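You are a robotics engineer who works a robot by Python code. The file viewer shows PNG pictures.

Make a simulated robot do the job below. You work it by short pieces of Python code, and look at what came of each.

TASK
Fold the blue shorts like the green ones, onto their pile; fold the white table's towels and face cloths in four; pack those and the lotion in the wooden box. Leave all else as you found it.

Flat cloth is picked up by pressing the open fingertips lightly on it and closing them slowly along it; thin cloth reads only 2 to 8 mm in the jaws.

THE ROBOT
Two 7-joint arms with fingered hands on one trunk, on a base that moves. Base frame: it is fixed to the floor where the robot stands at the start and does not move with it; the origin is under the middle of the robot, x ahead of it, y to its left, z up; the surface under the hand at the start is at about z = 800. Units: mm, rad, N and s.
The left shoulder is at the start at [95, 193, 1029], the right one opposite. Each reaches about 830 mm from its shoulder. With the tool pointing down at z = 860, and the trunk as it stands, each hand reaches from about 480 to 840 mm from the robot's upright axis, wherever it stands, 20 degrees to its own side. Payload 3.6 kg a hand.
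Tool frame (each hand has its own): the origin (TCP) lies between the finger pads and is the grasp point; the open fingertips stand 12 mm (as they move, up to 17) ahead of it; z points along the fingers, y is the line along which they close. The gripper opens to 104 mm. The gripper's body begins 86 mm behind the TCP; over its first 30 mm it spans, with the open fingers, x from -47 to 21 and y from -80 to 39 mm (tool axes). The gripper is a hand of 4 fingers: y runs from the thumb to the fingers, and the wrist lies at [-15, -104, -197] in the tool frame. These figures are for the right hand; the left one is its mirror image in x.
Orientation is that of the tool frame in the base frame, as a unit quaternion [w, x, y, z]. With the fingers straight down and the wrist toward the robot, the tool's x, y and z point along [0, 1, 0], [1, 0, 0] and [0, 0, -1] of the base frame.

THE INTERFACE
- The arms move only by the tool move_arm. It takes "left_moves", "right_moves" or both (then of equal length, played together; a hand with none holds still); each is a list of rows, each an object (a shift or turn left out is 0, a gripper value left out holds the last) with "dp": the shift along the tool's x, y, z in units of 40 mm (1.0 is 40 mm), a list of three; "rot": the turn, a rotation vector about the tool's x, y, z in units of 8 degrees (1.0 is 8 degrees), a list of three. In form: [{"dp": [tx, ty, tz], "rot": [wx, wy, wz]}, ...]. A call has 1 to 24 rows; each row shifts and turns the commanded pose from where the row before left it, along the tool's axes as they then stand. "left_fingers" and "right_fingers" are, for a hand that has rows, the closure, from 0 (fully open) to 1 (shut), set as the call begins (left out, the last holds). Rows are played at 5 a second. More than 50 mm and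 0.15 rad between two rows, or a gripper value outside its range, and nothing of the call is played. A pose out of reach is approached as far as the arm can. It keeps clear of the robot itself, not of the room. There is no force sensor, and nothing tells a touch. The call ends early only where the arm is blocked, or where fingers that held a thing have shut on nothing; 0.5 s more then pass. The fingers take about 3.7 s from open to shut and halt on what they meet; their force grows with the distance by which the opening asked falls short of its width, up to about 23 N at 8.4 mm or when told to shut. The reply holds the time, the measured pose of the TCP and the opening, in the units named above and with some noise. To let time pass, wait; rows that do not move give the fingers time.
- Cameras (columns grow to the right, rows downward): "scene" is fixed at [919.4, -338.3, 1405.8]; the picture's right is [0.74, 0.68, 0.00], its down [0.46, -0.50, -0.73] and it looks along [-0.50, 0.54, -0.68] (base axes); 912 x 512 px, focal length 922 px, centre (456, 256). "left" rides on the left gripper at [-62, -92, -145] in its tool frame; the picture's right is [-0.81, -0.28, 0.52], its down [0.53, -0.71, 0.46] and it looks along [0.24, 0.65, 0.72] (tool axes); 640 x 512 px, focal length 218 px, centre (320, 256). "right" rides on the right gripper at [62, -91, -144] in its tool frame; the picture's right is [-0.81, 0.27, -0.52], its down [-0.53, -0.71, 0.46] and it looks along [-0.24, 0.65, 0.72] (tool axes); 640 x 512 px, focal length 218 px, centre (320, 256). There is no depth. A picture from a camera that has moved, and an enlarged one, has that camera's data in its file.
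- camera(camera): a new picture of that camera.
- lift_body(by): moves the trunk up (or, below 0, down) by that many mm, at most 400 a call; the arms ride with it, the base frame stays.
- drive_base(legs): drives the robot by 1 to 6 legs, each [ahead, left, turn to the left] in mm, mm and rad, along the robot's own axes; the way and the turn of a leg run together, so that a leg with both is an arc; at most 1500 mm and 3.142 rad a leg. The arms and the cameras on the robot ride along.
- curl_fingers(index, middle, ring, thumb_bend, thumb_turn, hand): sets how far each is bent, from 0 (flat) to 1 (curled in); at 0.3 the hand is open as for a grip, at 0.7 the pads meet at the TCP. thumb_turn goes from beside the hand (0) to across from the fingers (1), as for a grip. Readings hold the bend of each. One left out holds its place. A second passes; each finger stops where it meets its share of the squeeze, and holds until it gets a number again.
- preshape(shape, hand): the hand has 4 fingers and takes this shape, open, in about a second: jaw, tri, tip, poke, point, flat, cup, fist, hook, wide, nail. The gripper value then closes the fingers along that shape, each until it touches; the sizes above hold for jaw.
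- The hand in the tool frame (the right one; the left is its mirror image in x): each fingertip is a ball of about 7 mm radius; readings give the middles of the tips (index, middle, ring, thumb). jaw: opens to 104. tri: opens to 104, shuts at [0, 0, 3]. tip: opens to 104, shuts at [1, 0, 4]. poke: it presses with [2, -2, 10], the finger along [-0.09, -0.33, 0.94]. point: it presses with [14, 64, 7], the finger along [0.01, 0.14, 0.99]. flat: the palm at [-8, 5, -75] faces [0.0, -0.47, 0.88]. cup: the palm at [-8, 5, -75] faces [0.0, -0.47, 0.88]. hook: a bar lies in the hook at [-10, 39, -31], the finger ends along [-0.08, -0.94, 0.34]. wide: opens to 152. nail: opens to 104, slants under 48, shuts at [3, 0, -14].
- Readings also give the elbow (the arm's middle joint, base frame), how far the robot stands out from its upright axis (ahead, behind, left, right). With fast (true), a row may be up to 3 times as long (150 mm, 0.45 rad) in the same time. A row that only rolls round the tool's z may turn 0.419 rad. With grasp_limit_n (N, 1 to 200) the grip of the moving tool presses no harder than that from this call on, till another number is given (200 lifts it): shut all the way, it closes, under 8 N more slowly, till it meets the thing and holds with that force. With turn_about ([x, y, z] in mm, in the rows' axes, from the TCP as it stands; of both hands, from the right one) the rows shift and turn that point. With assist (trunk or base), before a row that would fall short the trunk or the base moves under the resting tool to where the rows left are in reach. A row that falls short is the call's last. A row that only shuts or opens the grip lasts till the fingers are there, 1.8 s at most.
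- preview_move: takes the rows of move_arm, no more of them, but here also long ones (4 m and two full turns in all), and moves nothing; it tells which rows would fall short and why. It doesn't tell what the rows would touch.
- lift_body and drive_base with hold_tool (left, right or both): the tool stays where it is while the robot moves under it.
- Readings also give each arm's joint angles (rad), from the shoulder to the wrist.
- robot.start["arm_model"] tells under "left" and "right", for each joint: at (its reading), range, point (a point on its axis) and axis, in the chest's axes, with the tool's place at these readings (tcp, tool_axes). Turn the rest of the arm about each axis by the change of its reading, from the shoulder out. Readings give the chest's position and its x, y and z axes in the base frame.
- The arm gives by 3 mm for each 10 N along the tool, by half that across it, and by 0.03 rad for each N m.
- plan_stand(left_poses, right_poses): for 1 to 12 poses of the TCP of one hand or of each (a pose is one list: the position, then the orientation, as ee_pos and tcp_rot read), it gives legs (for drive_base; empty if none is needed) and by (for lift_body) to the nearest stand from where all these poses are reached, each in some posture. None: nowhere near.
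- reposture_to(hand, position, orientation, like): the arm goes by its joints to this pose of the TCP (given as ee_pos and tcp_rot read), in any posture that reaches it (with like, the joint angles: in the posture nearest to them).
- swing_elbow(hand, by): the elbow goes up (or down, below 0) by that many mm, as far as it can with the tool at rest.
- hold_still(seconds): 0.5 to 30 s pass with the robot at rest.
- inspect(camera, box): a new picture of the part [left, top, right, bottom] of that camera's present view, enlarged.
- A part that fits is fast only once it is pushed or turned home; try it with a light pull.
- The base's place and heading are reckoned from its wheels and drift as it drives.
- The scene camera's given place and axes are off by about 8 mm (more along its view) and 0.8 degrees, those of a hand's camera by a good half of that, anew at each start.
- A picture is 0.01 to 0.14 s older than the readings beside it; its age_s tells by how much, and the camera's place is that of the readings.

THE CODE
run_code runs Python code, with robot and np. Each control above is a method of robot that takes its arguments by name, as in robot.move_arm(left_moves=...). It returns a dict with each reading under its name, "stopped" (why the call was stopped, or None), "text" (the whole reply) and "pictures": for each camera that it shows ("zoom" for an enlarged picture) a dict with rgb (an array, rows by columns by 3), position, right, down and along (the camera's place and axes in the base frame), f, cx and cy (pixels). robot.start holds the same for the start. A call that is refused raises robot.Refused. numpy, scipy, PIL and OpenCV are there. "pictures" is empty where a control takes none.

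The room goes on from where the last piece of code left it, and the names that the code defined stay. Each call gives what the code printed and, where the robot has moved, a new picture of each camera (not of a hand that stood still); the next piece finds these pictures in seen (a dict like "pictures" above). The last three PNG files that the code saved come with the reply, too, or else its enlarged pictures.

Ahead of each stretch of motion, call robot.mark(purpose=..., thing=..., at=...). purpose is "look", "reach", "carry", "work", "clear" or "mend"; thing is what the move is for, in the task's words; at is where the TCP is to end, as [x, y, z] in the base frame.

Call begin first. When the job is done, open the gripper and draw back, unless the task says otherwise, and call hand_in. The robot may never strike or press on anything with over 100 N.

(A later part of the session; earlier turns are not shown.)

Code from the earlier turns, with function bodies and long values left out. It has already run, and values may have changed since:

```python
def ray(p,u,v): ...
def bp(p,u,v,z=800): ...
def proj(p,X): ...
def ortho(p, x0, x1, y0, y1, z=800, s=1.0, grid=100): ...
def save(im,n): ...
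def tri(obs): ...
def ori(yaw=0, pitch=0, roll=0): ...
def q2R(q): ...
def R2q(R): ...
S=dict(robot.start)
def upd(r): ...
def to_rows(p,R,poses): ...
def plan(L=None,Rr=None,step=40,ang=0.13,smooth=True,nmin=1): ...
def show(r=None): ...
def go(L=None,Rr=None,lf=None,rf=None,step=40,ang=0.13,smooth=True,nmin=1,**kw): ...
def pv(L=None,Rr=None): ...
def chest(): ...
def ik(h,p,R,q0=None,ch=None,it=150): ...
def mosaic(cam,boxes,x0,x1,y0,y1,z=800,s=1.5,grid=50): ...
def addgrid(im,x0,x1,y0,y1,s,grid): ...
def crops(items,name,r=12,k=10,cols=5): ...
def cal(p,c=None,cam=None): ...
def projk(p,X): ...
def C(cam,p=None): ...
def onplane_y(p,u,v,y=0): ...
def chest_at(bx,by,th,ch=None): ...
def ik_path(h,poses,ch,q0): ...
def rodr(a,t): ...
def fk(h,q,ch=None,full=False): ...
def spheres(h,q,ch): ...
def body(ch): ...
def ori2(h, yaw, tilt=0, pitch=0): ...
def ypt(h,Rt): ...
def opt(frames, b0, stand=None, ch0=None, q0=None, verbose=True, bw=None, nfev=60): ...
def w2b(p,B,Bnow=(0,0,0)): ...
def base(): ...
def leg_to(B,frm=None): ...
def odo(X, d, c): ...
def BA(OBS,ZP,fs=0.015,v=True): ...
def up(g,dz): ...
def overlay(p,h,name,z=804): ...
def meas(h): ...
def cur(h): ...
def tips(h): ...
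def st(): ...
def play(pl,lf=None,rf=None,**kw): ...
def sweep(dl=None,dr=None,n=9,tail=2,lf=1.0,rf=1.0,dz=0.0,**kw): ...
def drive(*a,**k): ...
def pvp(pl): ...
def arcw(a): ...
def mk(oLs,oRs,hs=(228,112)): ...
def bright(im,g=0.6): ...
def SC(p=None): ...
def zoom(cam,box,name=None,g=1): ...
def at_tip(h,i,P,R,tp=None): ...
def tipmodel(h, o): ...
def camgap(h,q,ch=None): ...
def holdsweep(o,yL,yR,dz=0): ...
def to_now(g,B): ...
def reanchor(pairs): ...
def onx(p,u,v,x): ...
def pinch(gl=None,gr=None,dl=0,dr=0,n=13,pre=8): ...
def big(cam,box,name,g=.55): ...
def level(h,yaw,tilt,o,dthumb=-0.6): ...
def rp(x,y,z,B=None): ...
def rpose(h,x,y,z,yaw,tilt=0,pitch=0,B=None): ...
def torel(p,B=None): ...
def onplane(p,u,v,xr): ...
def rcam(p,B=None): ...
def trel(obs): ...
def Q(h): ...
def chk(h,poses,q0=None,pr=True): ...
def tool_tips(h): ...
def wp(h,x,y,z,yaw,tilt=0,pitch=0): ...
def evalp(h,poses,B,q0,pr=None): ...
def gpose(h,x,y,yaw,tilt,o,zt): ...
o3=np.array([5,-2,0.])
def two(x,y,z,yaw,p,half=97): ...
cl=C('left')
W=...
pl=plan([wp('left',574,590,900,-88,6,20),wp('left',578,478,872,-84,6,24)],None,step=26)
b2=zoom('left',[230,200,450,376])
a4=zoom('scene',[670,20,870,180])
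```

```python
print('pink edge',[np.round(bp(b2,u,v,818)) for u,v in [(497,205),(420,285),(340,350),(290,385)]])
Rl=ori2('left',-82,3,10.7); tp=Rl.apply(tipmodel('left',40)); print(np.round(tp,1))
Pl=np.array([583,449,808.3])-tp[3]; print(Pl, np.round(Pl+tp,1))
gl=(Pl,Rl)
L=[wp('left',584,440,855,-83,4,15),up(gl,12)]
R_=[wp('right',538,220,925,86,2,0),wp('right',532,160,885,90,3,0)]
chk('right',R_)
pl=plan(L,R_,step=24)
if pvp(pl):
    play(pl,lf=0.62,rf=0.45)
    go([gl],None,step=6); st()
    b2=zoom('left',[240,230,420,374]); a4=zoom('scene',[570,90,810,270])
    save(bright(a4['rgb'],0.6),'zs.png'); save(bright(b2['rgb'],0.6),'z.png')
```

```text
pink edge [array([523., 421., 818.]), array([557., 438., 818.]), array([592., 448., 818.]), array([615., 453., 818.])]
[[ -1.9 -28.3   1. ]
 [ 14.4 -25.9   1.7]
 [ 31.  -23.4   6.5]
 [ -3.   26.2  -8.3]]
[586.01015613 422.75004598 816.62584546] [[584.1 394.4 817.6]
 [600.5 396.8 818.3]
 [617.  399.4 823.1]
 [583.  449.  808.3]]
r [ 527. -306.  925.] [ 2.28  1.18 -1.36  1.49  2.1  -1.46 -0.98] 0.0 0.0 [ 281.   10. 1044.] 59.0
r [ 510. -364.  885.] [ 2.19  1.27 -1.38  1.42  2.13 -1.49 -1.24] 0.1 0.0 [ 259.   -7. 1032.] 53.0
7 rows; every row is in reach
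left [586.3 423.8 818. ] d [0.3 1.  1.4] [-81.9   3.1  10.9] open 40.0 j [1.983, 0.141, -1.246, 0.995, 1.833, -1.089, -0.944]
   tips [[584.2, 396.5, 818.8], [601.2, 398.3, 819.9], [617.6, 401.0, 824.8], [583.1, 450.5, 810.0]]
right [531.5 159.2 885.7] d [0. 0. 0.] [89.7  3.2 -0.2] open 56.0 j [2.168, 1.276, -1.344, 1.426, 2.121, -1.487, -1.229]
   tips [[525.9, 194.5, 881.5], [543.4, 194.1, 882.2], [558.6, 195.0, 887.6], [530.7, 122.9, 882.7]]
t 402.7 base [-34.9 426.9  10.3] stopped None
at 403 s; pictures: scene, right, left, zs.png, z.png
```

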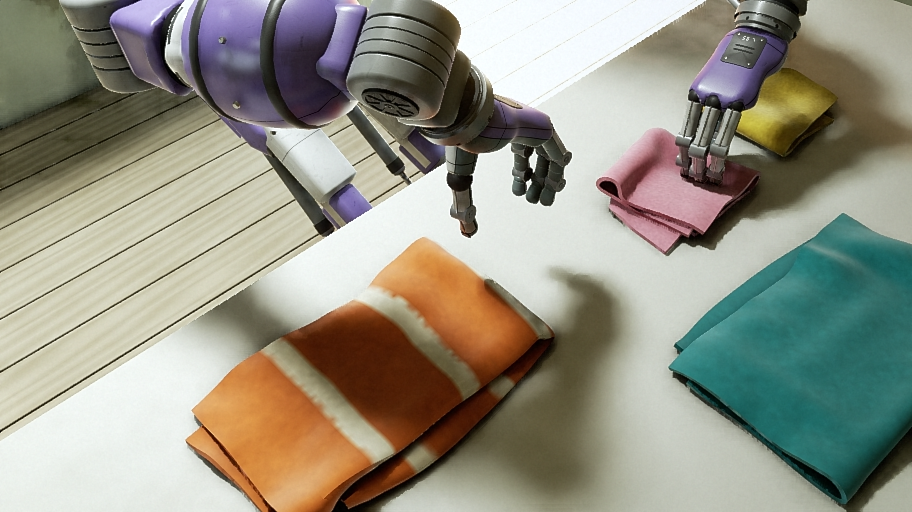

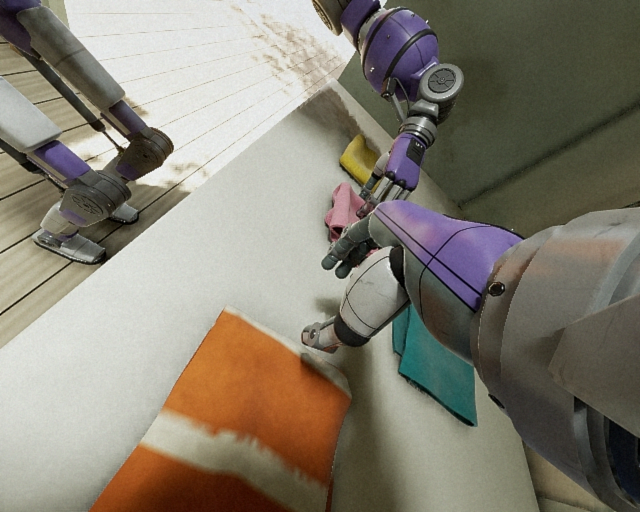

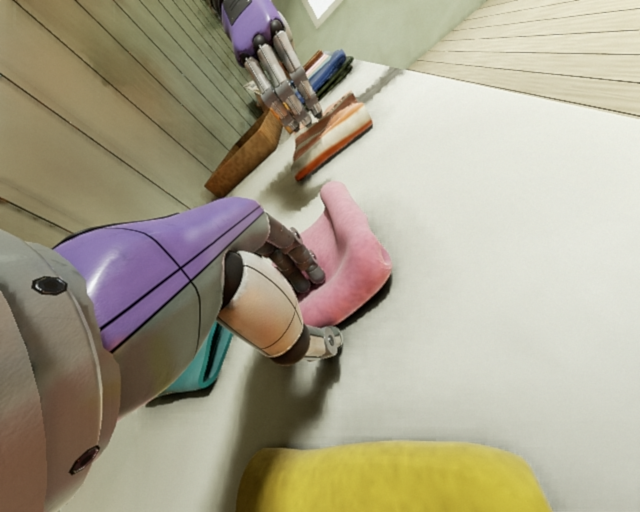

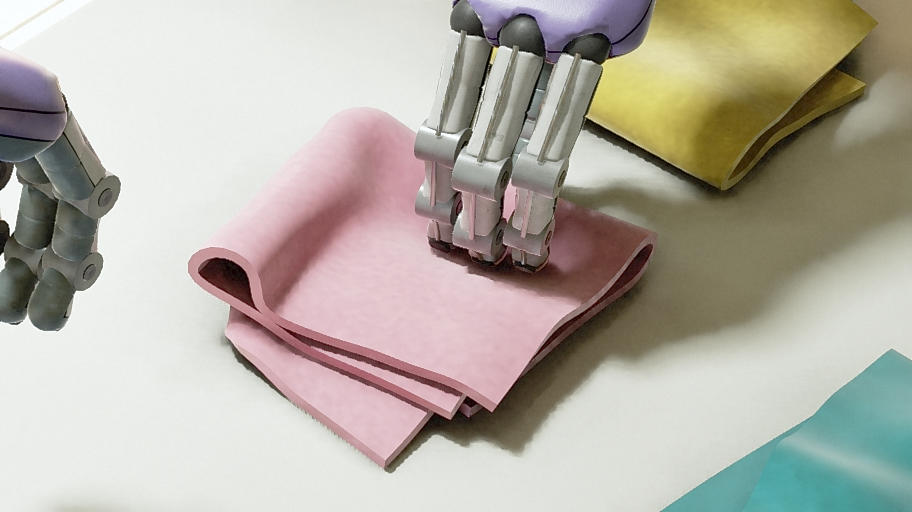

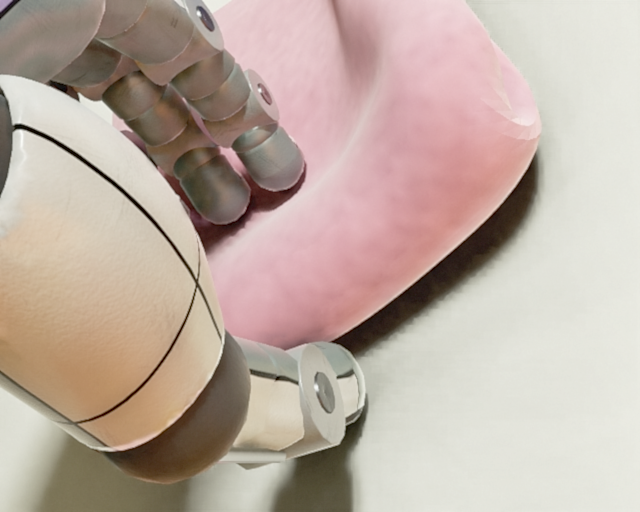

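```python
cr=C('right'); cl=C('left')
print([np.round(bp(cr,u,v,820)) for u,v in [(225,307),(290,341),(345,378),(352,398),(330,480),(150,425)]])
b3=zoom('left',[280,80,400,190]); save(bright(b3['rgb'],0.7),'z.png')
print('near corner',tri([(cr,225,308),(cl,372,123)]),'far',tri([(cr,349,392),(cl,296,176)]))
a=ortho(cr,400,680,-60,220,820,2,50); save(bright(a,0.8),'o.png')
```

```text
[array([470., 133., 820.]), array([542., 133., 820.]), array([618., 126., 820.]), array([632., 111., 820.]), array([622.,  46., 820.]), array([470.,  45., 820.])]
near corner (array([471.03758514, 136.01252614, 808.61694044]), [array([0.2, 0.1]), array([ 0.1, -0.1])]) far (array([628.28250363, 116.08411065, 814.07389691]), [array([-2.2, -0.6]), array([-1.3,  0. ])])
at 403 s; pictures: z.png, o.png
```

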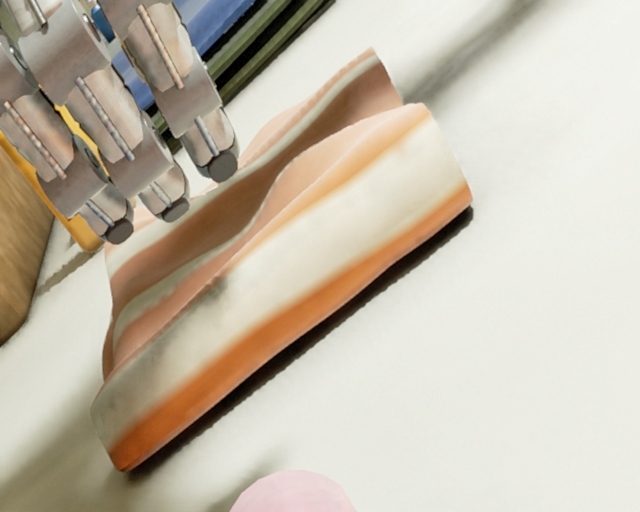

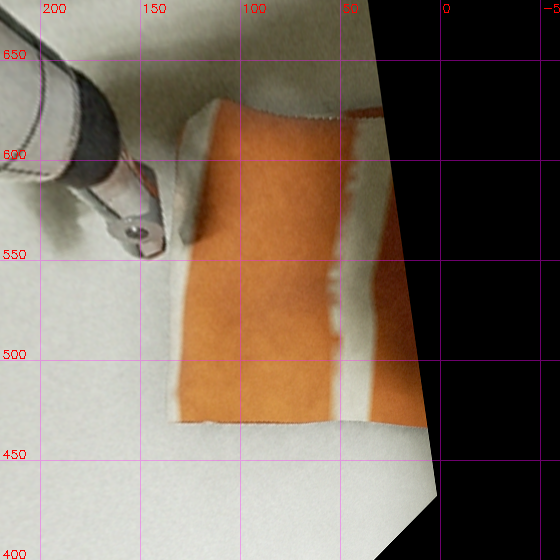

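```python
Rr_=ori2('right',88,3,-9.5); tp=Rr_.apply(tipmodel('right',44)); 
Pr=np.array([546,90,818.0])-tp[3]; print(Pr, np.round(Pr+tp,1))
gr=(Pr,Rr_)
robot.mark(purpose='reach',thing='orange towel',at=list(map(float,Pr)))
pl=plan(None,[up(gr,25),up(gr,5),gr],step=14)
if pvp(pl):
    play(pl,rf=0.575); st()
    if not S['stopped']:
        sweep(dl=16,dr=-16,n=9,tail=2,dz=4.0); st()
        print(tool_tips('left'),tool_tips('right'))
        b2=zoom('left',[240,230,420,374]); c2=zoom('right',[200,230,400,390]); a4=zoom('scene',[390,90,810,370])
        save(bright(a4['rgb'],0.7),'zs.png'); save(bright(np.hstack([b2['rgb'],c2['rgb']]),0.6),'z.png')
```

```text
[547.35916533 119.62060404 816.44506878] [[542.6 148.2 807.5]
 [559.  147.8 808.2]
 [575.9 148.6 812.7]
 [546.   90.  818. ]]
7 rows; every row is in reach
left [586.3 424.1 818.4] d [0.3 1.3 1.8] [-81.9   3.3  11.1] open 39.5 j [1.983, 0.143, -1.246, 0.997, 1.833, -1.089, -0.942]
   tips [[585.2, 395.8, 819.8], [601.2, 398.6, 820.4], [617.6, 401.3, 825.3], [583.1, 450.8, 810.3]]
right [547.  120.6 818.1] d [-0.4  1.   1.7] [88.4  2.7 -9.3] open 44.2 j [2.121, 1.243, -1.447, 1.344, 1.986, -1.424, -1.311]
   tips [[542.4, 149.0, 809.3], [559.3, 148.0, 810.7], [574.6, 148.7, 814.7], [546.7, 90.5, 819.8]]
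t 404.5 base [-34.9 426.9  10.3] stopped None
left [589.2 408.7 823.1] d [1.  1.8 2.5] [-81.8   3.3  10.8] open 0.0 j [1.997, 0.098, -1.244, 0.958, 1.82, -1.089, -0.93]
   tips [[585.4, 401.5, 818.2], [597.4, 405.4, 819.6], [617.5, 412.8, 823.5], [585.1, 421.8, 817.4]]
right [546.6 103.9 821.9] d [-0.2  0.3  1.5] [88.4  2.8 -9.5] open 0.0 j [2.121, 1.253, -1.435, 1.306, 1.986, -1.457, -1.349]
   tips [[539.8, 107.5, 816.2], [560.9, 104.9, 816.6], [573.1, 104.7, 823.5], [548.0, 88.2, 820.5]]
t 407.2 base [-34.9 426.9  10.3] stopped None
[[ -5.1   5.5   5.8]
 [  7.4   3.7   4.7]
 [ 28.6   0.1   1.2]
 [ -2.3 -14.4   2.9]] [[  7.1   4.3   4.7]
 [-14.    2.3   5.7]
 [-26.5   1.3  -0.6]
 [ -1.6 -15.2   4. ]]
at 407 s; pictures: scene, right, left, zs.png, z.png
```

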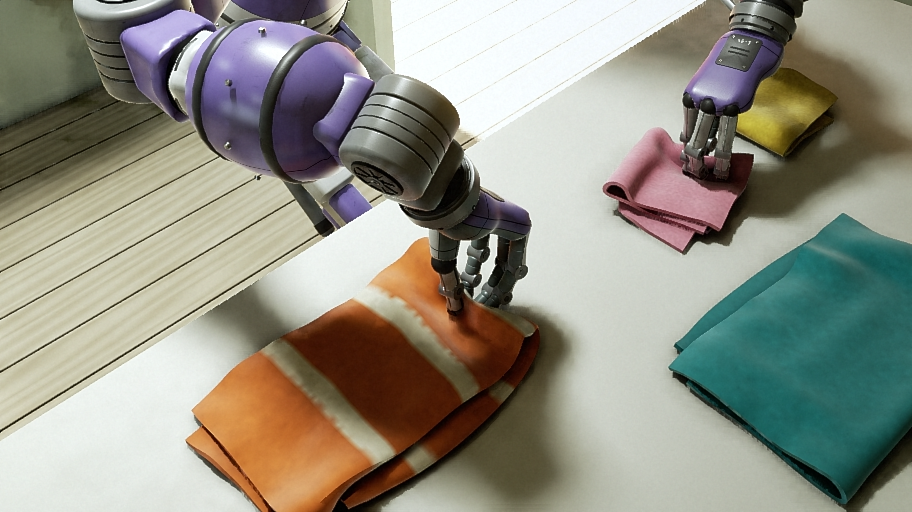

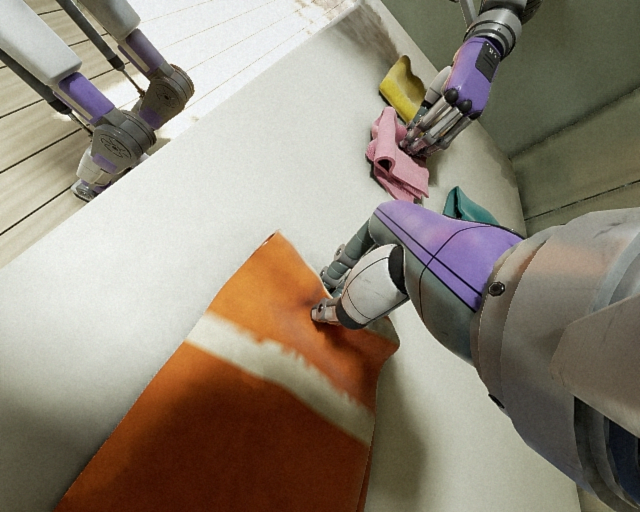

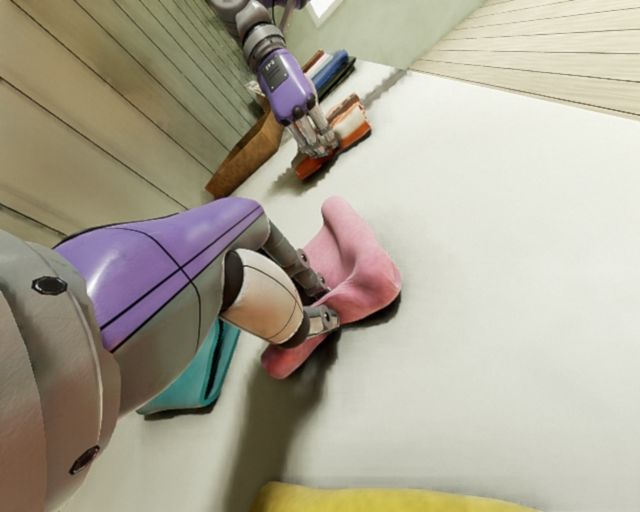

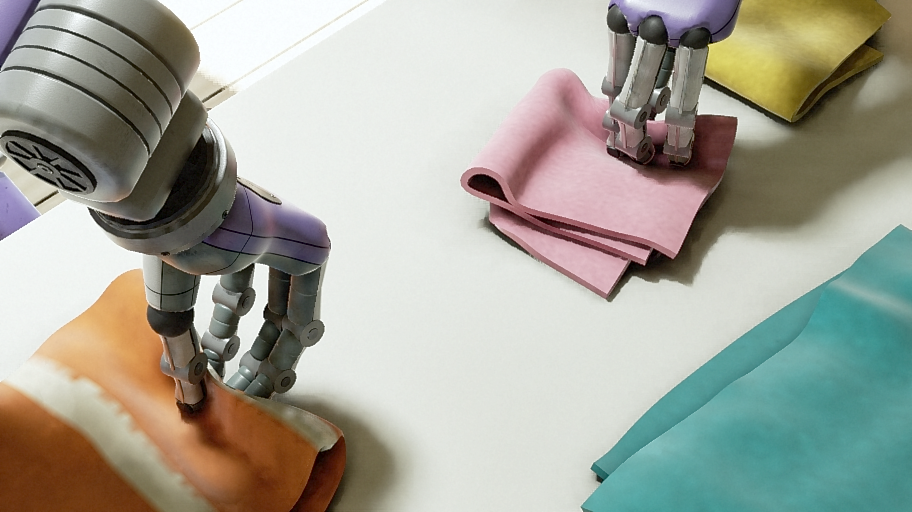

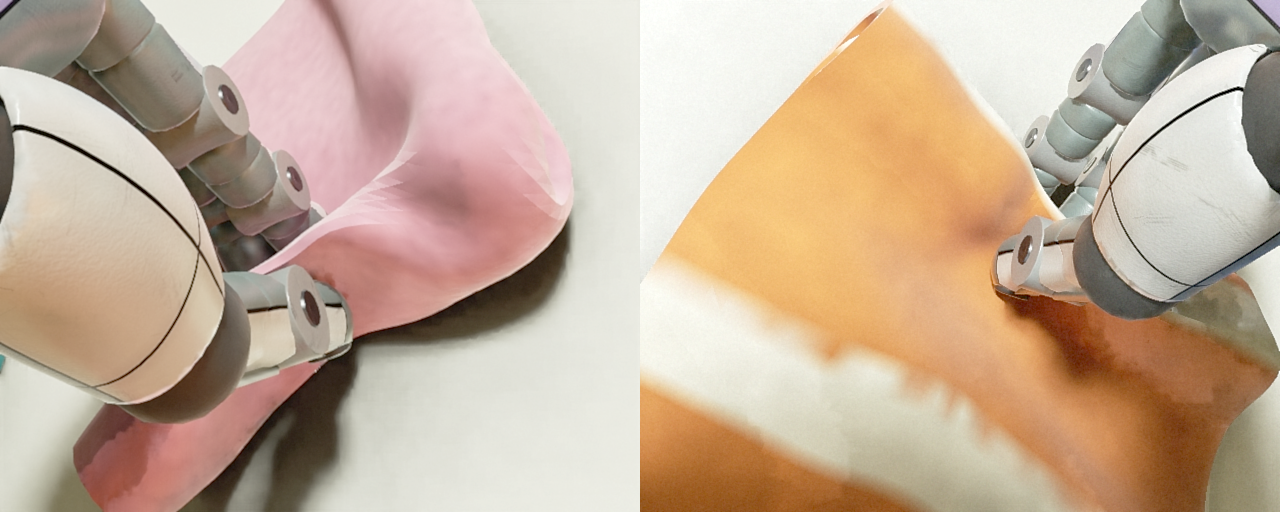

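```python
L=[wp('left',588,405,860,-82,3,8),wp('left',584,405,930,-81,2,4),wp('left',570,450,985,-80,0,4),wp('left',545,560,1030,-80,0,4),wp('left',535,600,1045,-80,0,4)]
R_=[wp('right',546,104,865,88,3,-6),wp('right',545,115,945,88,2,0),wp('right',545,140,1020,88,1,6),wp('right',548,190,1090,88,0,12),wp('right',552,250,1112,88,0,14)]
chk('left',L); chk('right',R_)
pl=plan(L,R_,step=26)
robot.mark(purpose='carry',thing='pink face cloth and orange towel',at=list(map(float,R_[-1][0])))
if pvp(pl): play(pl)
show(); print(tool_tips('left'),tool_tips('right'))
```

```text
l [ 609. -132.  860.] [ 2.08  0.06 -1.25  0.93  1.82 -1.16 -0.87] 0.0 0.0 [ 330.  684. 1000.] 80.0
l [ 605. -132.  930.] [ 2.24  0.01 -1.24  0.85  1.85 -1.3  -0.79] 0.0 0.0 [ 333.  667. 1049.] 74.0
l [599. -85. 985.] [ 2.32  0.11 -1.2   0.89  1.91 -1.42 -0.74] 0.0 0.0 [ 325.  698. 1074.] 69.0
l [ 594.   28. 1030.] [ 2.36  0.35 -1.14  1.01  1.98 -1.58 -0.78] 0.0 0.0 [ 298.  771. 1088.] 58.0
l [ 592.   69. 1045.] [ 2.38  0.42 -1.12  1.    2.   -1.64 -0.81] 0.0 0.0 [ 287.  790. 1093.] 52.0
r [ 514. -421.  865.] [ 2.19  1.26 -1.39  1.27  2.03 -1.54 -1.34] 0.0 0.0 [ 262.   -4. 1031.] 50.0
r [ 515. -410.  945.] [ 2.32  1.2  -1.33  1.16  2.1  -1.72 -1.27] 0.1 0.0 [ 275.    6. 1051.] 34.0
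r [ 520. -386. 1020.] [ 2.44  1.1  -1.27  1.03  2.17 -1.84 -1.17] 0.1 0.0 [ 294.   25. 1076.] 23.0
r [ 531. -337. 1090.] [ 2.54  0.96 -1.23  0.92  2.23 -1.87 -1.03] 0.1 0.0 [ 315.   54. 1104.] 25.0
r [ 546. -279. 1112.] [ 2.55  0.89 -1.22  0.98  2.26 -1.77 -0.91] 0.1 0.0 [ 327.   71. 1111.] 38.0
16 rows; every row is in reach
left [535.0, 600.7, 1045.1] [0.033, 0.996, 0.086, 0.003] open 0.0 j [2.396, 0.429, -1.147, 1.004, 2.025, -1.635, -0.82] elb [286.0, 791.0, 1096.0]
right [552.4, 249.9, 1112.1] [0.001, 0.014, 0.992, 0.123] open 0.0 j [2.564, 0.892, -1.246, 0.974, 2.278, -1.77, -0.922] elb [327.0, 71.0, 1114.0]
t 411.1 base [-34.9, 426.9, 0.179] chest [40.0, 443.9, 1040.8] stopped None
[[ -6.7   4.3   5.1]
 [  7.4   3.7   4.7]
 [ 28.6   0.1   1.2]
 [ -2.5 -15.1   4.4]] [[  6.3   4.9   4.8]
 [-14.3   2.9   6.1]
 [-26.5   1.1   0.9]
 [ -0.7 -14.7   3.8]]
at 411 s; pictures: scene, right, left
```

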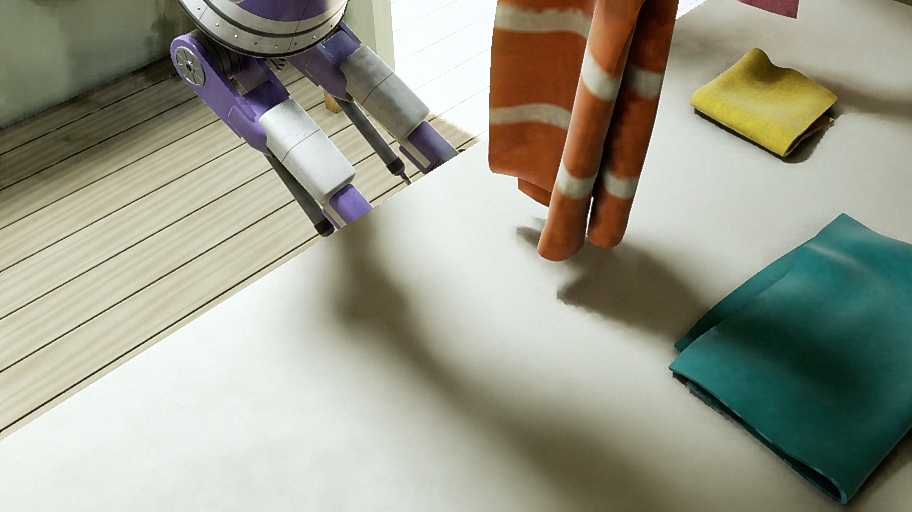

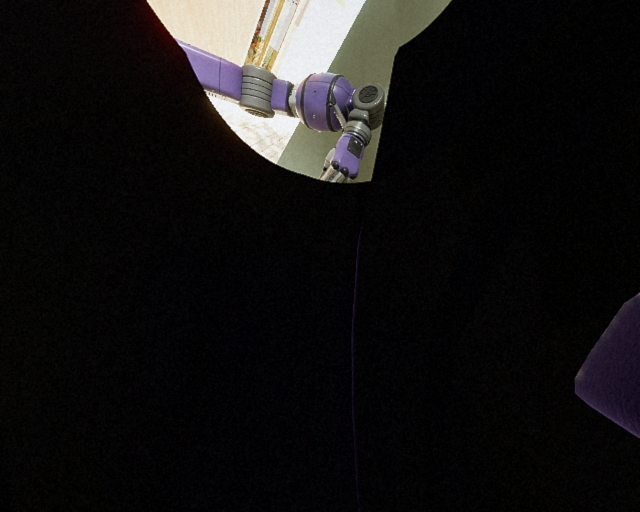

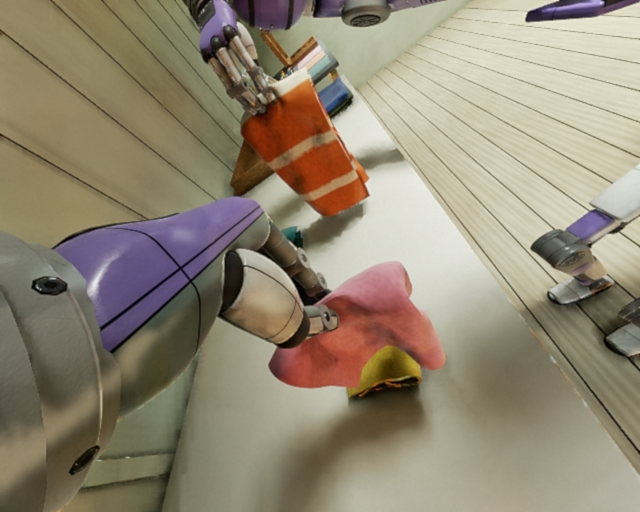

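```python
robot.mark(purpose='carry',thing='pink face cloth and orange towel',at=[552.,250.,1222.])
r=robot.lift_body(by=110); upd(r); show(r)
print(S['chest position'],S['chest axes'],S['stands out'])
a4=zoom('scene',[400,0,760,200]); b2=zoom('left',[220,50,400,220])
save(bright(a4['rgb'],0.7),'zs.png'); save(bright(b2['rgb'],0.7),'z.png')
```

```text
left [535.5, 601.3, 1153.8] [0.035, 0.996, 0.087, 0.001] open 0.0 j [2.147, 0.194, -0.532, 0.822, 1.457, -1.927, -0.864] elb [299.0, 733.0, 1170.0]
right [553.3, 249.4, 1220.7] [0.001, 0.014, 0.992, 0.123] open 0.0 j [2.271, 0.682, -0.618, 0.803, 1.796, -2.009, -0.888] elb [346.0, 117.0, 1197.0]
t 413.6 base [-34.9, 426.9, 0.179] chest [21.4, 440.7, 1142.4] stopped None
[21.4, 440.7, 1142.4] [[0.8462, 0.152, -0.5108], [-0.1767, 0.9843, 0.0], [0.5027, 0.0903, 0.8597]] [660.0, 270.0, 310.0, 510.0]
at 414 s; pictures: scene, right, left, zs.png, z.png
```

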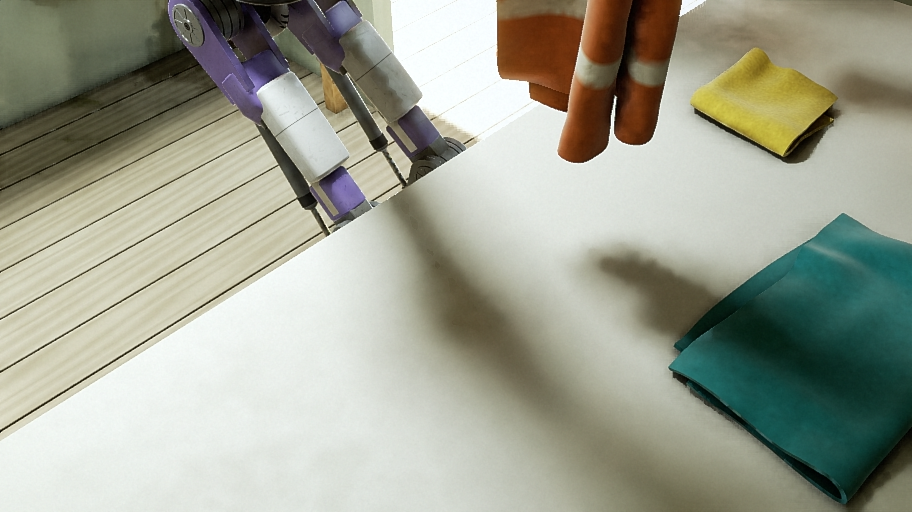

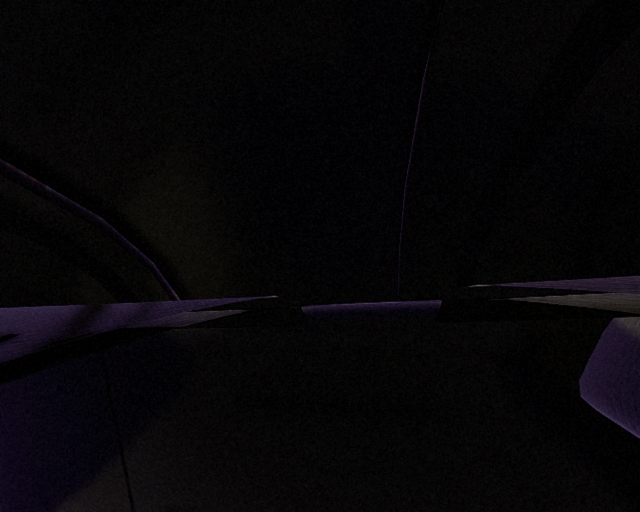

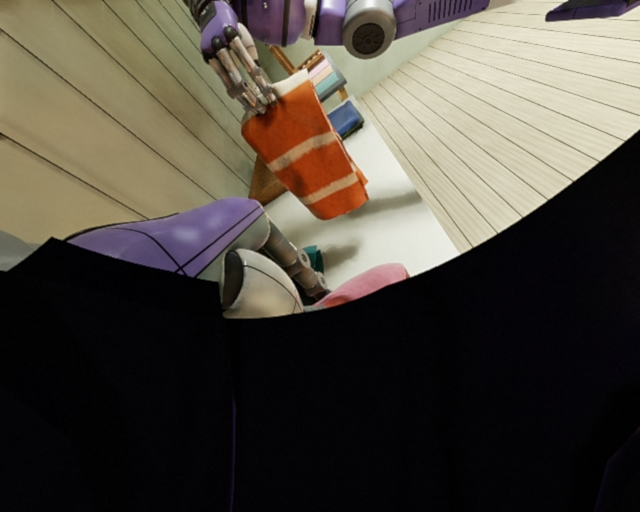

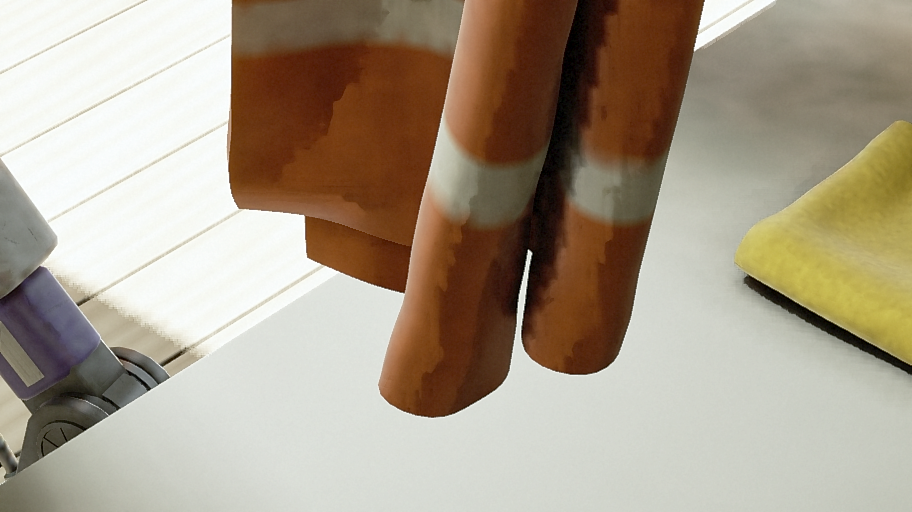

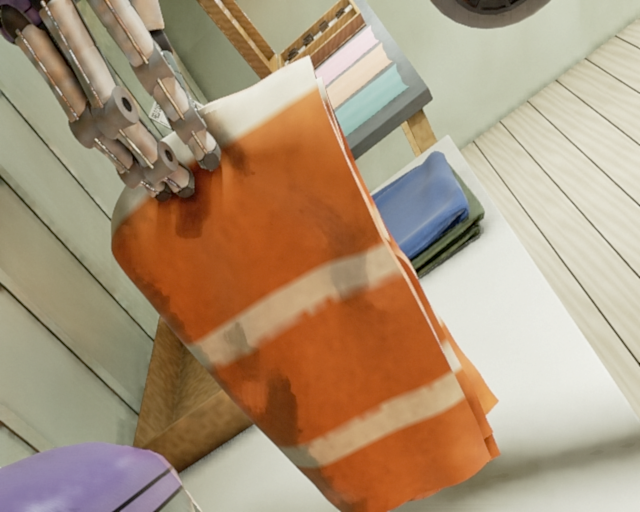

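```python
robot.mark(purpose='carry',thing='pink face cloth and orange towel',at=[790.,-400.,1000.])
drive((205,230,0),(222,-535,0))
show()
L=[rpose('left',575,105,1080,-88,2,2),rpose('left',565,135,1030,-86,4,4)]
chk('left',L)
pl=plan(L,None,step=26)
if pvp(pl): play(pl)
show()
```

```text
left [811.8, -464.0, 1155.1] [0.034, 0.999, 0.005, -0.001] open 0.0 j [2.149, 0.194, -0.534, 0.822, 1.459, -1.927, -0.862] elb [600.0, -296.0, 1170.0]
right [771.8, -813.7, 1222.0] [0.012, 0.094, 0.988, 0.122] open 0.0 j [2.274, 0.682, -0.618, 0.803, 1.796, -2.009, -0.888] elb [546.0, -911.0, 1198.0]
t 424.1 base [219.6, -537.7, 0.016] chest [278.6, -538.2, 1142.5] stopped None
l [ 575.  105. 1080.] [ 1.87  0.37 -0.5   1.24  1.47 -1.89 -0.77] 0.1 0.0 [ 585. -242. 1087.] 42.0
l [ 565.  135. 1030.] [ 1.68  0.49 -0.44  1.42  1.47 -1.82 -0.79] 0.1 0.0 [ 558. -207. 1039.] 45.0
6 rows; every row is in reach
left [782.6, -393.5, 1029.6] [0.034, 0.998, 0.045, 0.036] open 0.0 j [1.754, 0.599, -0.641, 1.422, 1.627, -1.674, -0.791] elb [550.0, -181.0, 1062.0]
right [771.9, -813.8, 1222.0] [0.012, 0.094, 0.988, 0.122] open 0.0 j [2.272, 0.682, -0.618, 0.803, 1.796, -2.009, -0.888] elb [546.0, -911.0, 1198.0]
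t 426.1 base [219.6, -537.8, 0.016] chest [278.6, -538.4, 1142.6] stopped None
at 426 s; pictures: scene, right, left
```

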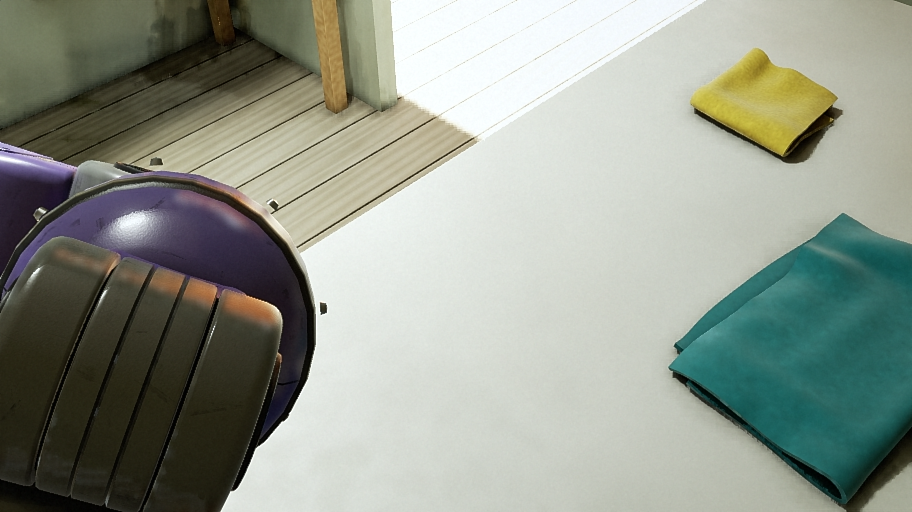

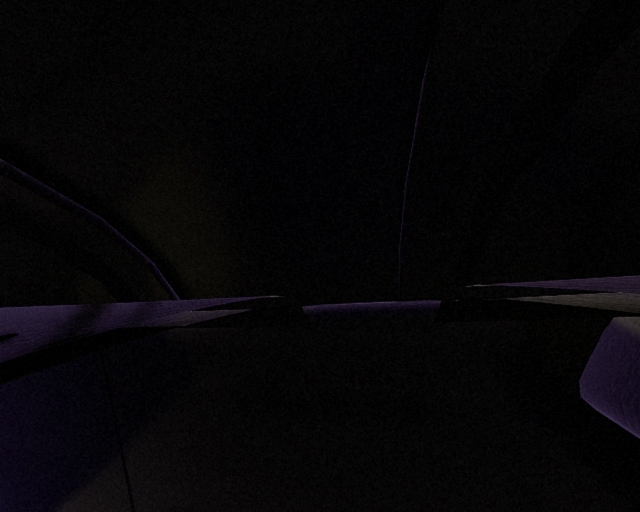

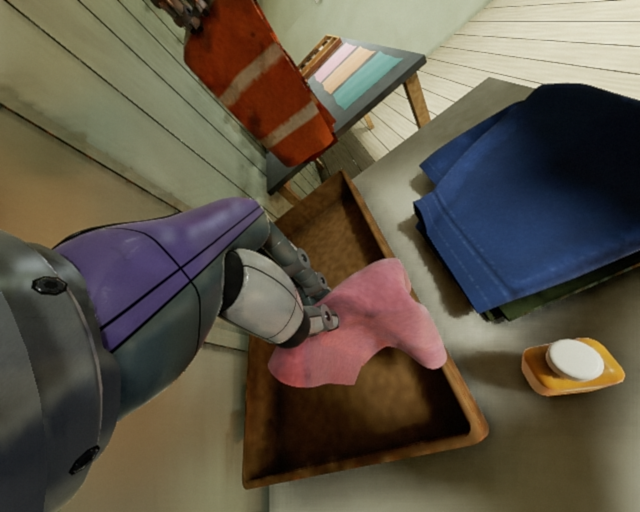

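```python
cl=C('left')
a=ortho(cl,600,1060,-880,-250,881,1.5,50); b=ortho(cl,600,1060,-880,-250,812,1.5,50)
save(bright(a,0.5),'o.png'); save(bright(b,0.45),'o2.png')
b2=zoom('left',[230,240,510,500]); save(bright(b2['rgb'],0.45),'z.png')
for u,v in [(488,434),(244,488),(342,171)]: print(np.round(bp(cl,u,v,881)))
print('cap',np.round(bp(cl,575,358,919)))
```

```text
[ 731. -296.  881.]
[1046. -293.  881.]
[ 742. -795.  881.]
cap [ 649. -326.  919.]
at 428 s; pictures: o.png, o2.png, z.png
```

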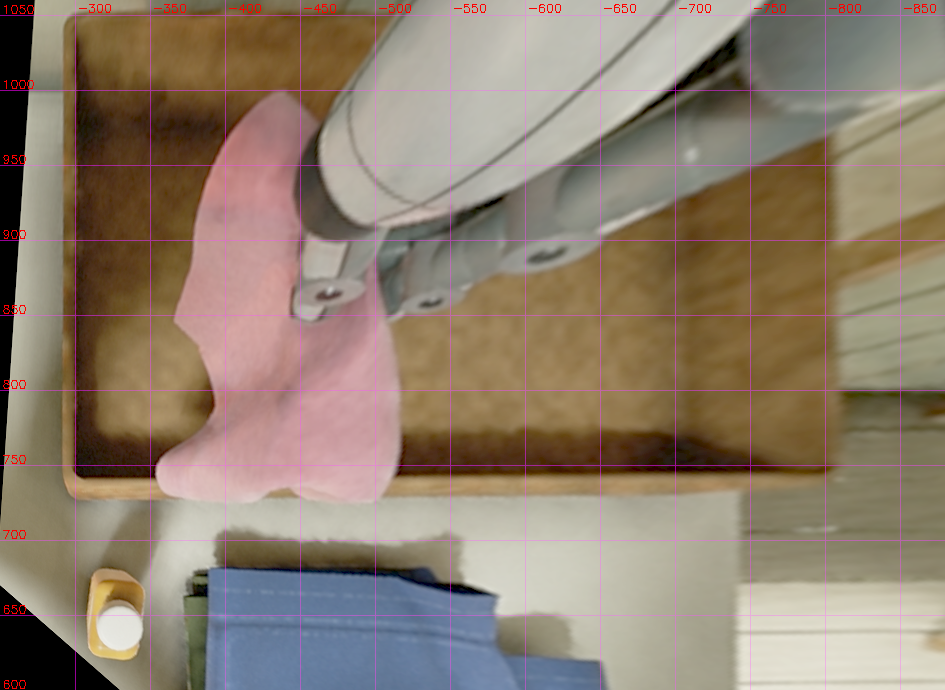

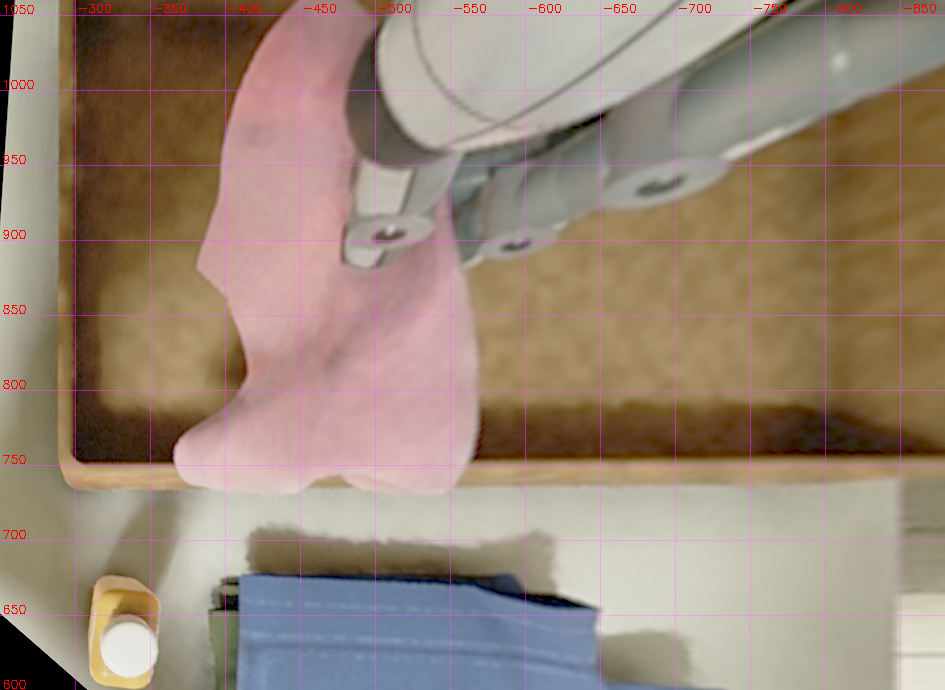

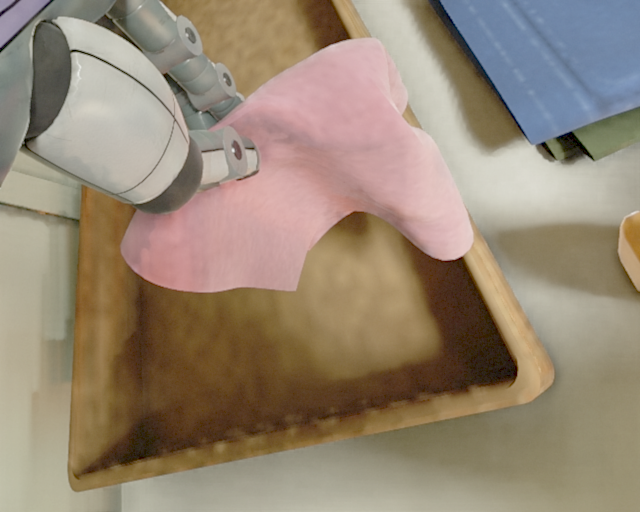

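```python
print(cl['position'])
for z in (805,812,820): print(z,np.round(bp(b2,140,300,z)),np.round(bp(b2,146,440,z)))
for z in (875,881,890): print(z,'inner rim far',np.round(bp(b2,80,470,z)),'outer',np.round(bp(b2,70,485,z)),'inner near',np.round(bp(b2,516,377,z)),'outer near',np.round(bp(b2,553,385,z)))
W=[wp('left',806,-392,990,-90,3,-15),wp('left',808,-380,945,-90,2,-34),wp('left',808,-352,932,-90,2,-38),wp('left',808,-380,922,-90,2,-39),wp('left',808,-415,903,-90,2,-40),wp('left',808,-455,865,-90,2,-42),wp('left',808,-478,841,-90,2,-43)]
chk('left',W);
```

```text
[ 700.24927633 -303.67559549 1164.76499513]
805 [1050. -413.  805.] [1049. -311.  805.]
812 [1043. -411.  812.] [1042. -310.  812.]
820 [1035. -409.  820.] [1034. -310.  820.]
875 inner rim far [1046. -302.  875.] outer [1056. -295.  875.] inner near [ 745. -300.  875.] outer near [ 732. -295.  875.]
881 inner rim far [1039. -302.  881.] outer [1049. -296.  881.] inner near [ 744. -300.  881.] outer near [ 731. -295.  881.]
890 inner rim far [1028. -302.  890.] outer [1038. -296.  890.] inner near [ 743. -300.  890.] outer near [ 730. -295.  890.]
l [589. 136. 990.] [ 1.88  0.46 -0.86  1.24  1.44 -1.79 -0.91] 0.0 0.0 [ 577. -222. 1086.] 41.0
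l [591. 148. 945.] [ 1.9   0.39 -1.06  1.21  1.24 -1.84 -0.89] 0.2 0.0 [ 587. -247. 1085.] 40.0
l [591. 176. 932.] [ 1.89  0.43 -1.09  1.22  1.21 -1.84 -0.92] 0.0 0.0 [ 582. -236. 1081.] 39.0
l [591. 148. 922.] [ 1.88  0.36 -1.12  1.2   1.18 -1.83 -0.87] 0.0 0.0 [ 588. -256. 1077.] 42.0
l [590. 113. 903.] [ 1.86  0.27 -1.15  1.15  1.15 -1.8  -0.83] 0.0 0.0 [ 594. -284. 1070.] 46.0
l [590.  73. 865.] [ 1.83  0.15 -1.21  1.04  1.09 -1.74 -0.81] 0.1 0.0 [ 596. -322. 1057.] 52.0
l [589.  50. 841.] [ 1.81  0.06 -1.24  0.94  1.05 -1.69 -0.81] 0.0 0.0 [ 596. -349. 1050.] 55.0
at 428 s; pictures: none, as the robot has not moved
```

```python
L=[wp('left',800,-392,1005,-89,3,-10),wp('left',808,-388,975,-90,2,-25),wp('left',808,-378,950,-90,2,-35)]
R_=[wp('right',795,-775,1212,91,0,14),wp('right',822,-735,1190,91,0,12),wp('right',828,-715,1150,91,0,10)]
chk('right',R_)
pl=plan(L,R_,step=16,ang=0.1)
robot.mark(purpose='carry',thing='pink face cloth',at=[808.,-478.,841.])
if pvp(pl): play(pl)
show()
```

```text
r [ 572. -246. 1212.] [ 2.58  0.49 -1.75  0.33  2.63 -1.97 -1.35] 0.1 0.001 [ 558. -850. 1260.] 11.0
r [ 599. -207. 1190.] [ 2.53  0.35 -1.76  0.19  2.61 -1.94 -1.39] 1.5 0.007 [ 578. -807. 1251.] 16.0
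r [ 605. -187. 1150.] [ 2.5   0.48 -1.77  0.56  2.6  -1.72 -1.31] 0.0 0.0 [ 570. -846. 1239.] 31.0
10 rows; right hand would fall short: row 6 (row 6: joint 5, 6 at its end (1 is at the shoulder); short by 15.0 mm and 0.017 rad; another posture of the arm reaches the last pose; with assist the robot looks for a place from which the rows are in reach)
left [782.6, -393.5, 1029.6] [0.034, 0.998, 0.045, 0.036] open 0.0 j [1.754, 0.599, -0.641, 1.422, 1.627, -1.674, -0.791] elb [550.0, -181.0, 1062.0]
right [771.9, -813.8, 1222.0] [0.012, 0.094, 0.988, 0.122] open 0.0 j [2.272, 0.682, -0.618, 0.803, 1.796, -2.009, -0.888] elb [546.0, -911.0, 1198.0]
t 426.1 base [219.6, -537.8, 0.016] chest [278.6, -538.4, 1142.6] stopped None
at 428 s; pictures: scene
```

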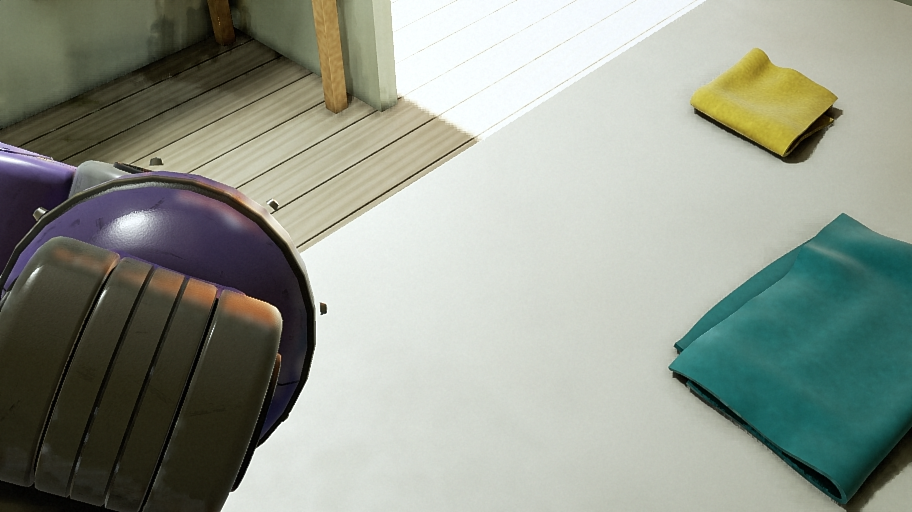

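```python
for yaw,tilt,pitch in [(91,0,14),(91,6,14),(82,6,14),(82,0,14),(86,8,5),(91,10,10)]:
    R_=[wp('right',790,-770,1208,(yaw+91)/2,tilt/2,14),wp('right',822,-735,1185,yaw,tilt,pitch),wp('right',834,-715,1150,yaw,tilt,pitch)]
    o=chk('right',R_,pr=False); print(yaw,tilt,pitch,[(list(np.round(e[0][[2,3,4,5]],2)),round(float(e[1]),1),int(camgap('right',e[0])[0])) for e in o])
    print(pvp(plan(None,R_,step=16,ang=0.1)))
```

```text
91 0 14 [([np.float64(-1.14), np.float64(0.54), np.float64(2.16), np.float64(-1.97)], 0.1, 11), ([np.float64(-1.23), np.float64(0.2), np.float64(2.14), np.float64(-1.97)], 0.3, 16), ([np.float64(-1.2), np.float64(0.45), np.float64(2.17), np.float64(-1.83)], 0.0, 23)]
10 rows; every row is in reach
True
91 6 14 [([np.float64(-0.86), np.float64(0.67), np.float64(1.97), np.float64(-1.97)], 0.0, 14), ([np.float64(-0.87), np.float64(0.68), np.float64(1.93), np.float64(-1.85)], 0.1, 24), ([np.float64(-0.87), np.float64(0.76), np.float64(1.93), np.float64(-1.77)], 0.1, 31)]
10 rows; every row is in reach
True
82 6 14 [([np.float64(-0.64), np.float64(0.8), np.float64(1.81), np.float64(-1.97)], 0.1, 22), ([np.float64(-0.65), np.float64(0.92), np.float64(1.76), np.float64(-1.79)], 0.1, 38), ([np.float64(-0.66), np.float64(0.98), np.float64(1.74), np.float64(-1.72)], 0.0, 43)]
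10 rows; every row is in reach
True
82 0 14 [([np.float64(-0.8), np.float64(0.69), np.float64(1.91), np.float64(-1.97)], 0.0, 20), ([np.float64(-0.82), np.float64(0.71), np.float64(1.87), np.float64(-1.83)], 0.1, 32), ([np.float64(-0.82), np.float64(0.79), np.float64(1.87), np.float64(-1.75)], 0.1, 38)]
10 rows; every row is in reach
True
86 8 5 [([np.float64(-0.68), np.float64(0.78), np.float64(1.84), np.float64(-1.97)], 0.0, 20), ([np.float64(-0.77), np.float64(0.85), np.float64(1.71), np.float64(-1.86)], 0.1, 29), ([np.float64(-0.77), np.float64(0.92), np.float64(1.7), np.float64(-1.78)], 0.0, 35)]
10 rows; every row is in reach
True
91 10 10 [([np.float64(-0.74), np.float64(0.75), np.float64(1.89), np.float64(-1.97)], 0.0, 16), ([np.float64(-0.78), np.float64(0.82), np.float64(1.81), np.float64(-1.84)], 0.0, 27), ([np.float64(-0.78), np.float64(0.89), np.float64(1.8), np.float64(-1.76)], 0.0, 33)]
10 rows; every row is in reach
True
at 428 s; pictures: scene
```

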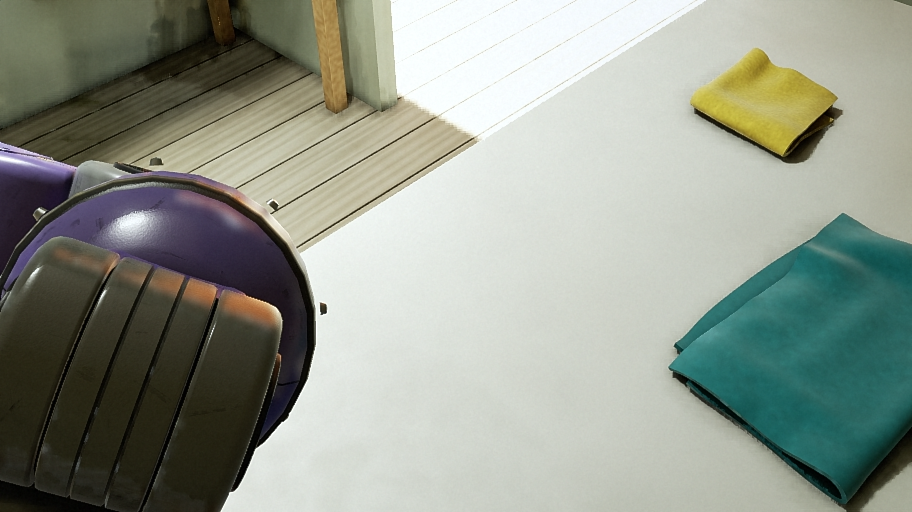

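```python
R_=[wp('right',790,-770,1208,90,2,14),wp('right',824,-735,1186,89,4,14),wp('right',836,-720,1152,89,4,12)]
lay=[wp('right',836,-745,1110,90,4,4),wp('right',836,-730,1085,90,4,-2),wp('right',836,-660,1010,90,4,-14),wp('right',836,-580,925,90,4,-26),wp('right',836,-505,848,90,4,-38)]
chk('right',R_+lay)
pl=plan(L,R_,step=16,ang=0.1)
if pvp(pl): play(pl)
show()
```

```text
r [ 567. -241. 1208.] [ 2.34  0.59 -0.87  0.66  1.97 -1.97 -1.09] 0.0 0.001 [ 560. -883. 1214.] 15.0
r [ 601. -207. 1186.] [ 2.31  0.52 -0.89  0.63  1.93 -1.86 -1.14] 0.1 0.0 [ 573. -862. 1208.] 24.0
r [ 613. -192. 1152.] [ 2.24  0.51 -0.91  0.69  1.91 -1.8  -1.14] 0.0 0.0 [ 579. -859. 1189.] 29.0
r [ 613. -217. 1110.] [ 2.2   0.55 -0.97  0.75  1.84 -1.81 -1.2 ] 0.0 0.0 [ 576. -869. 1175.] 28.0
r [ 613. -202. 1085.] [ 2.16  0.55 -1.01  0.87  1.79 -1.77 -1.14] 0.0 0.0 [ 578. -869. 1164.] 33.0
r [ 614. -132. 1010.] [ 2.08  0.45 -1.14  1.06  1.64 -1.64 -0.96] 0.0 0.0 [ 593. -838. 1136.] 49.0
r [616. -52. 925.] [ 2.02  0.2  -1.31  0.97  1.46 -1.55 -0.85] 0.0 0.0 [ 610. -762. 1112.] 60.0
r [617.  23. 848.] [ 1.98 -0.35 -1.45  0.19  1.34 -1.44 -1.05] 0.5 0.003 [ 578. -593. 1099.] 63.0
9 rows; every row is in reach
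left [807.2, -378.4, 950.5] [-0.301, 0.953, -0.006, 0.021] open 0.0 j [1.904, 0.386, -1.051, 1.216, 1.229, -1.859, -0.883] elb [587.0, -248.0, 1086.0]
right [836.1, -720.2, 1152.3] [0.035, 0.012, 0.994, 0.106] open 0.0 j [2.217, 0.487, -0.798, 0.679, 1.817, -1.831, -1.133] elb [582.0, -854.0, 1184.0]
t 430.6 base [219.6, -537.8, 0.016] chest [278.4, -538.6, 1142.4] stopped None
at 431 s; pictures: scene, right, left
```

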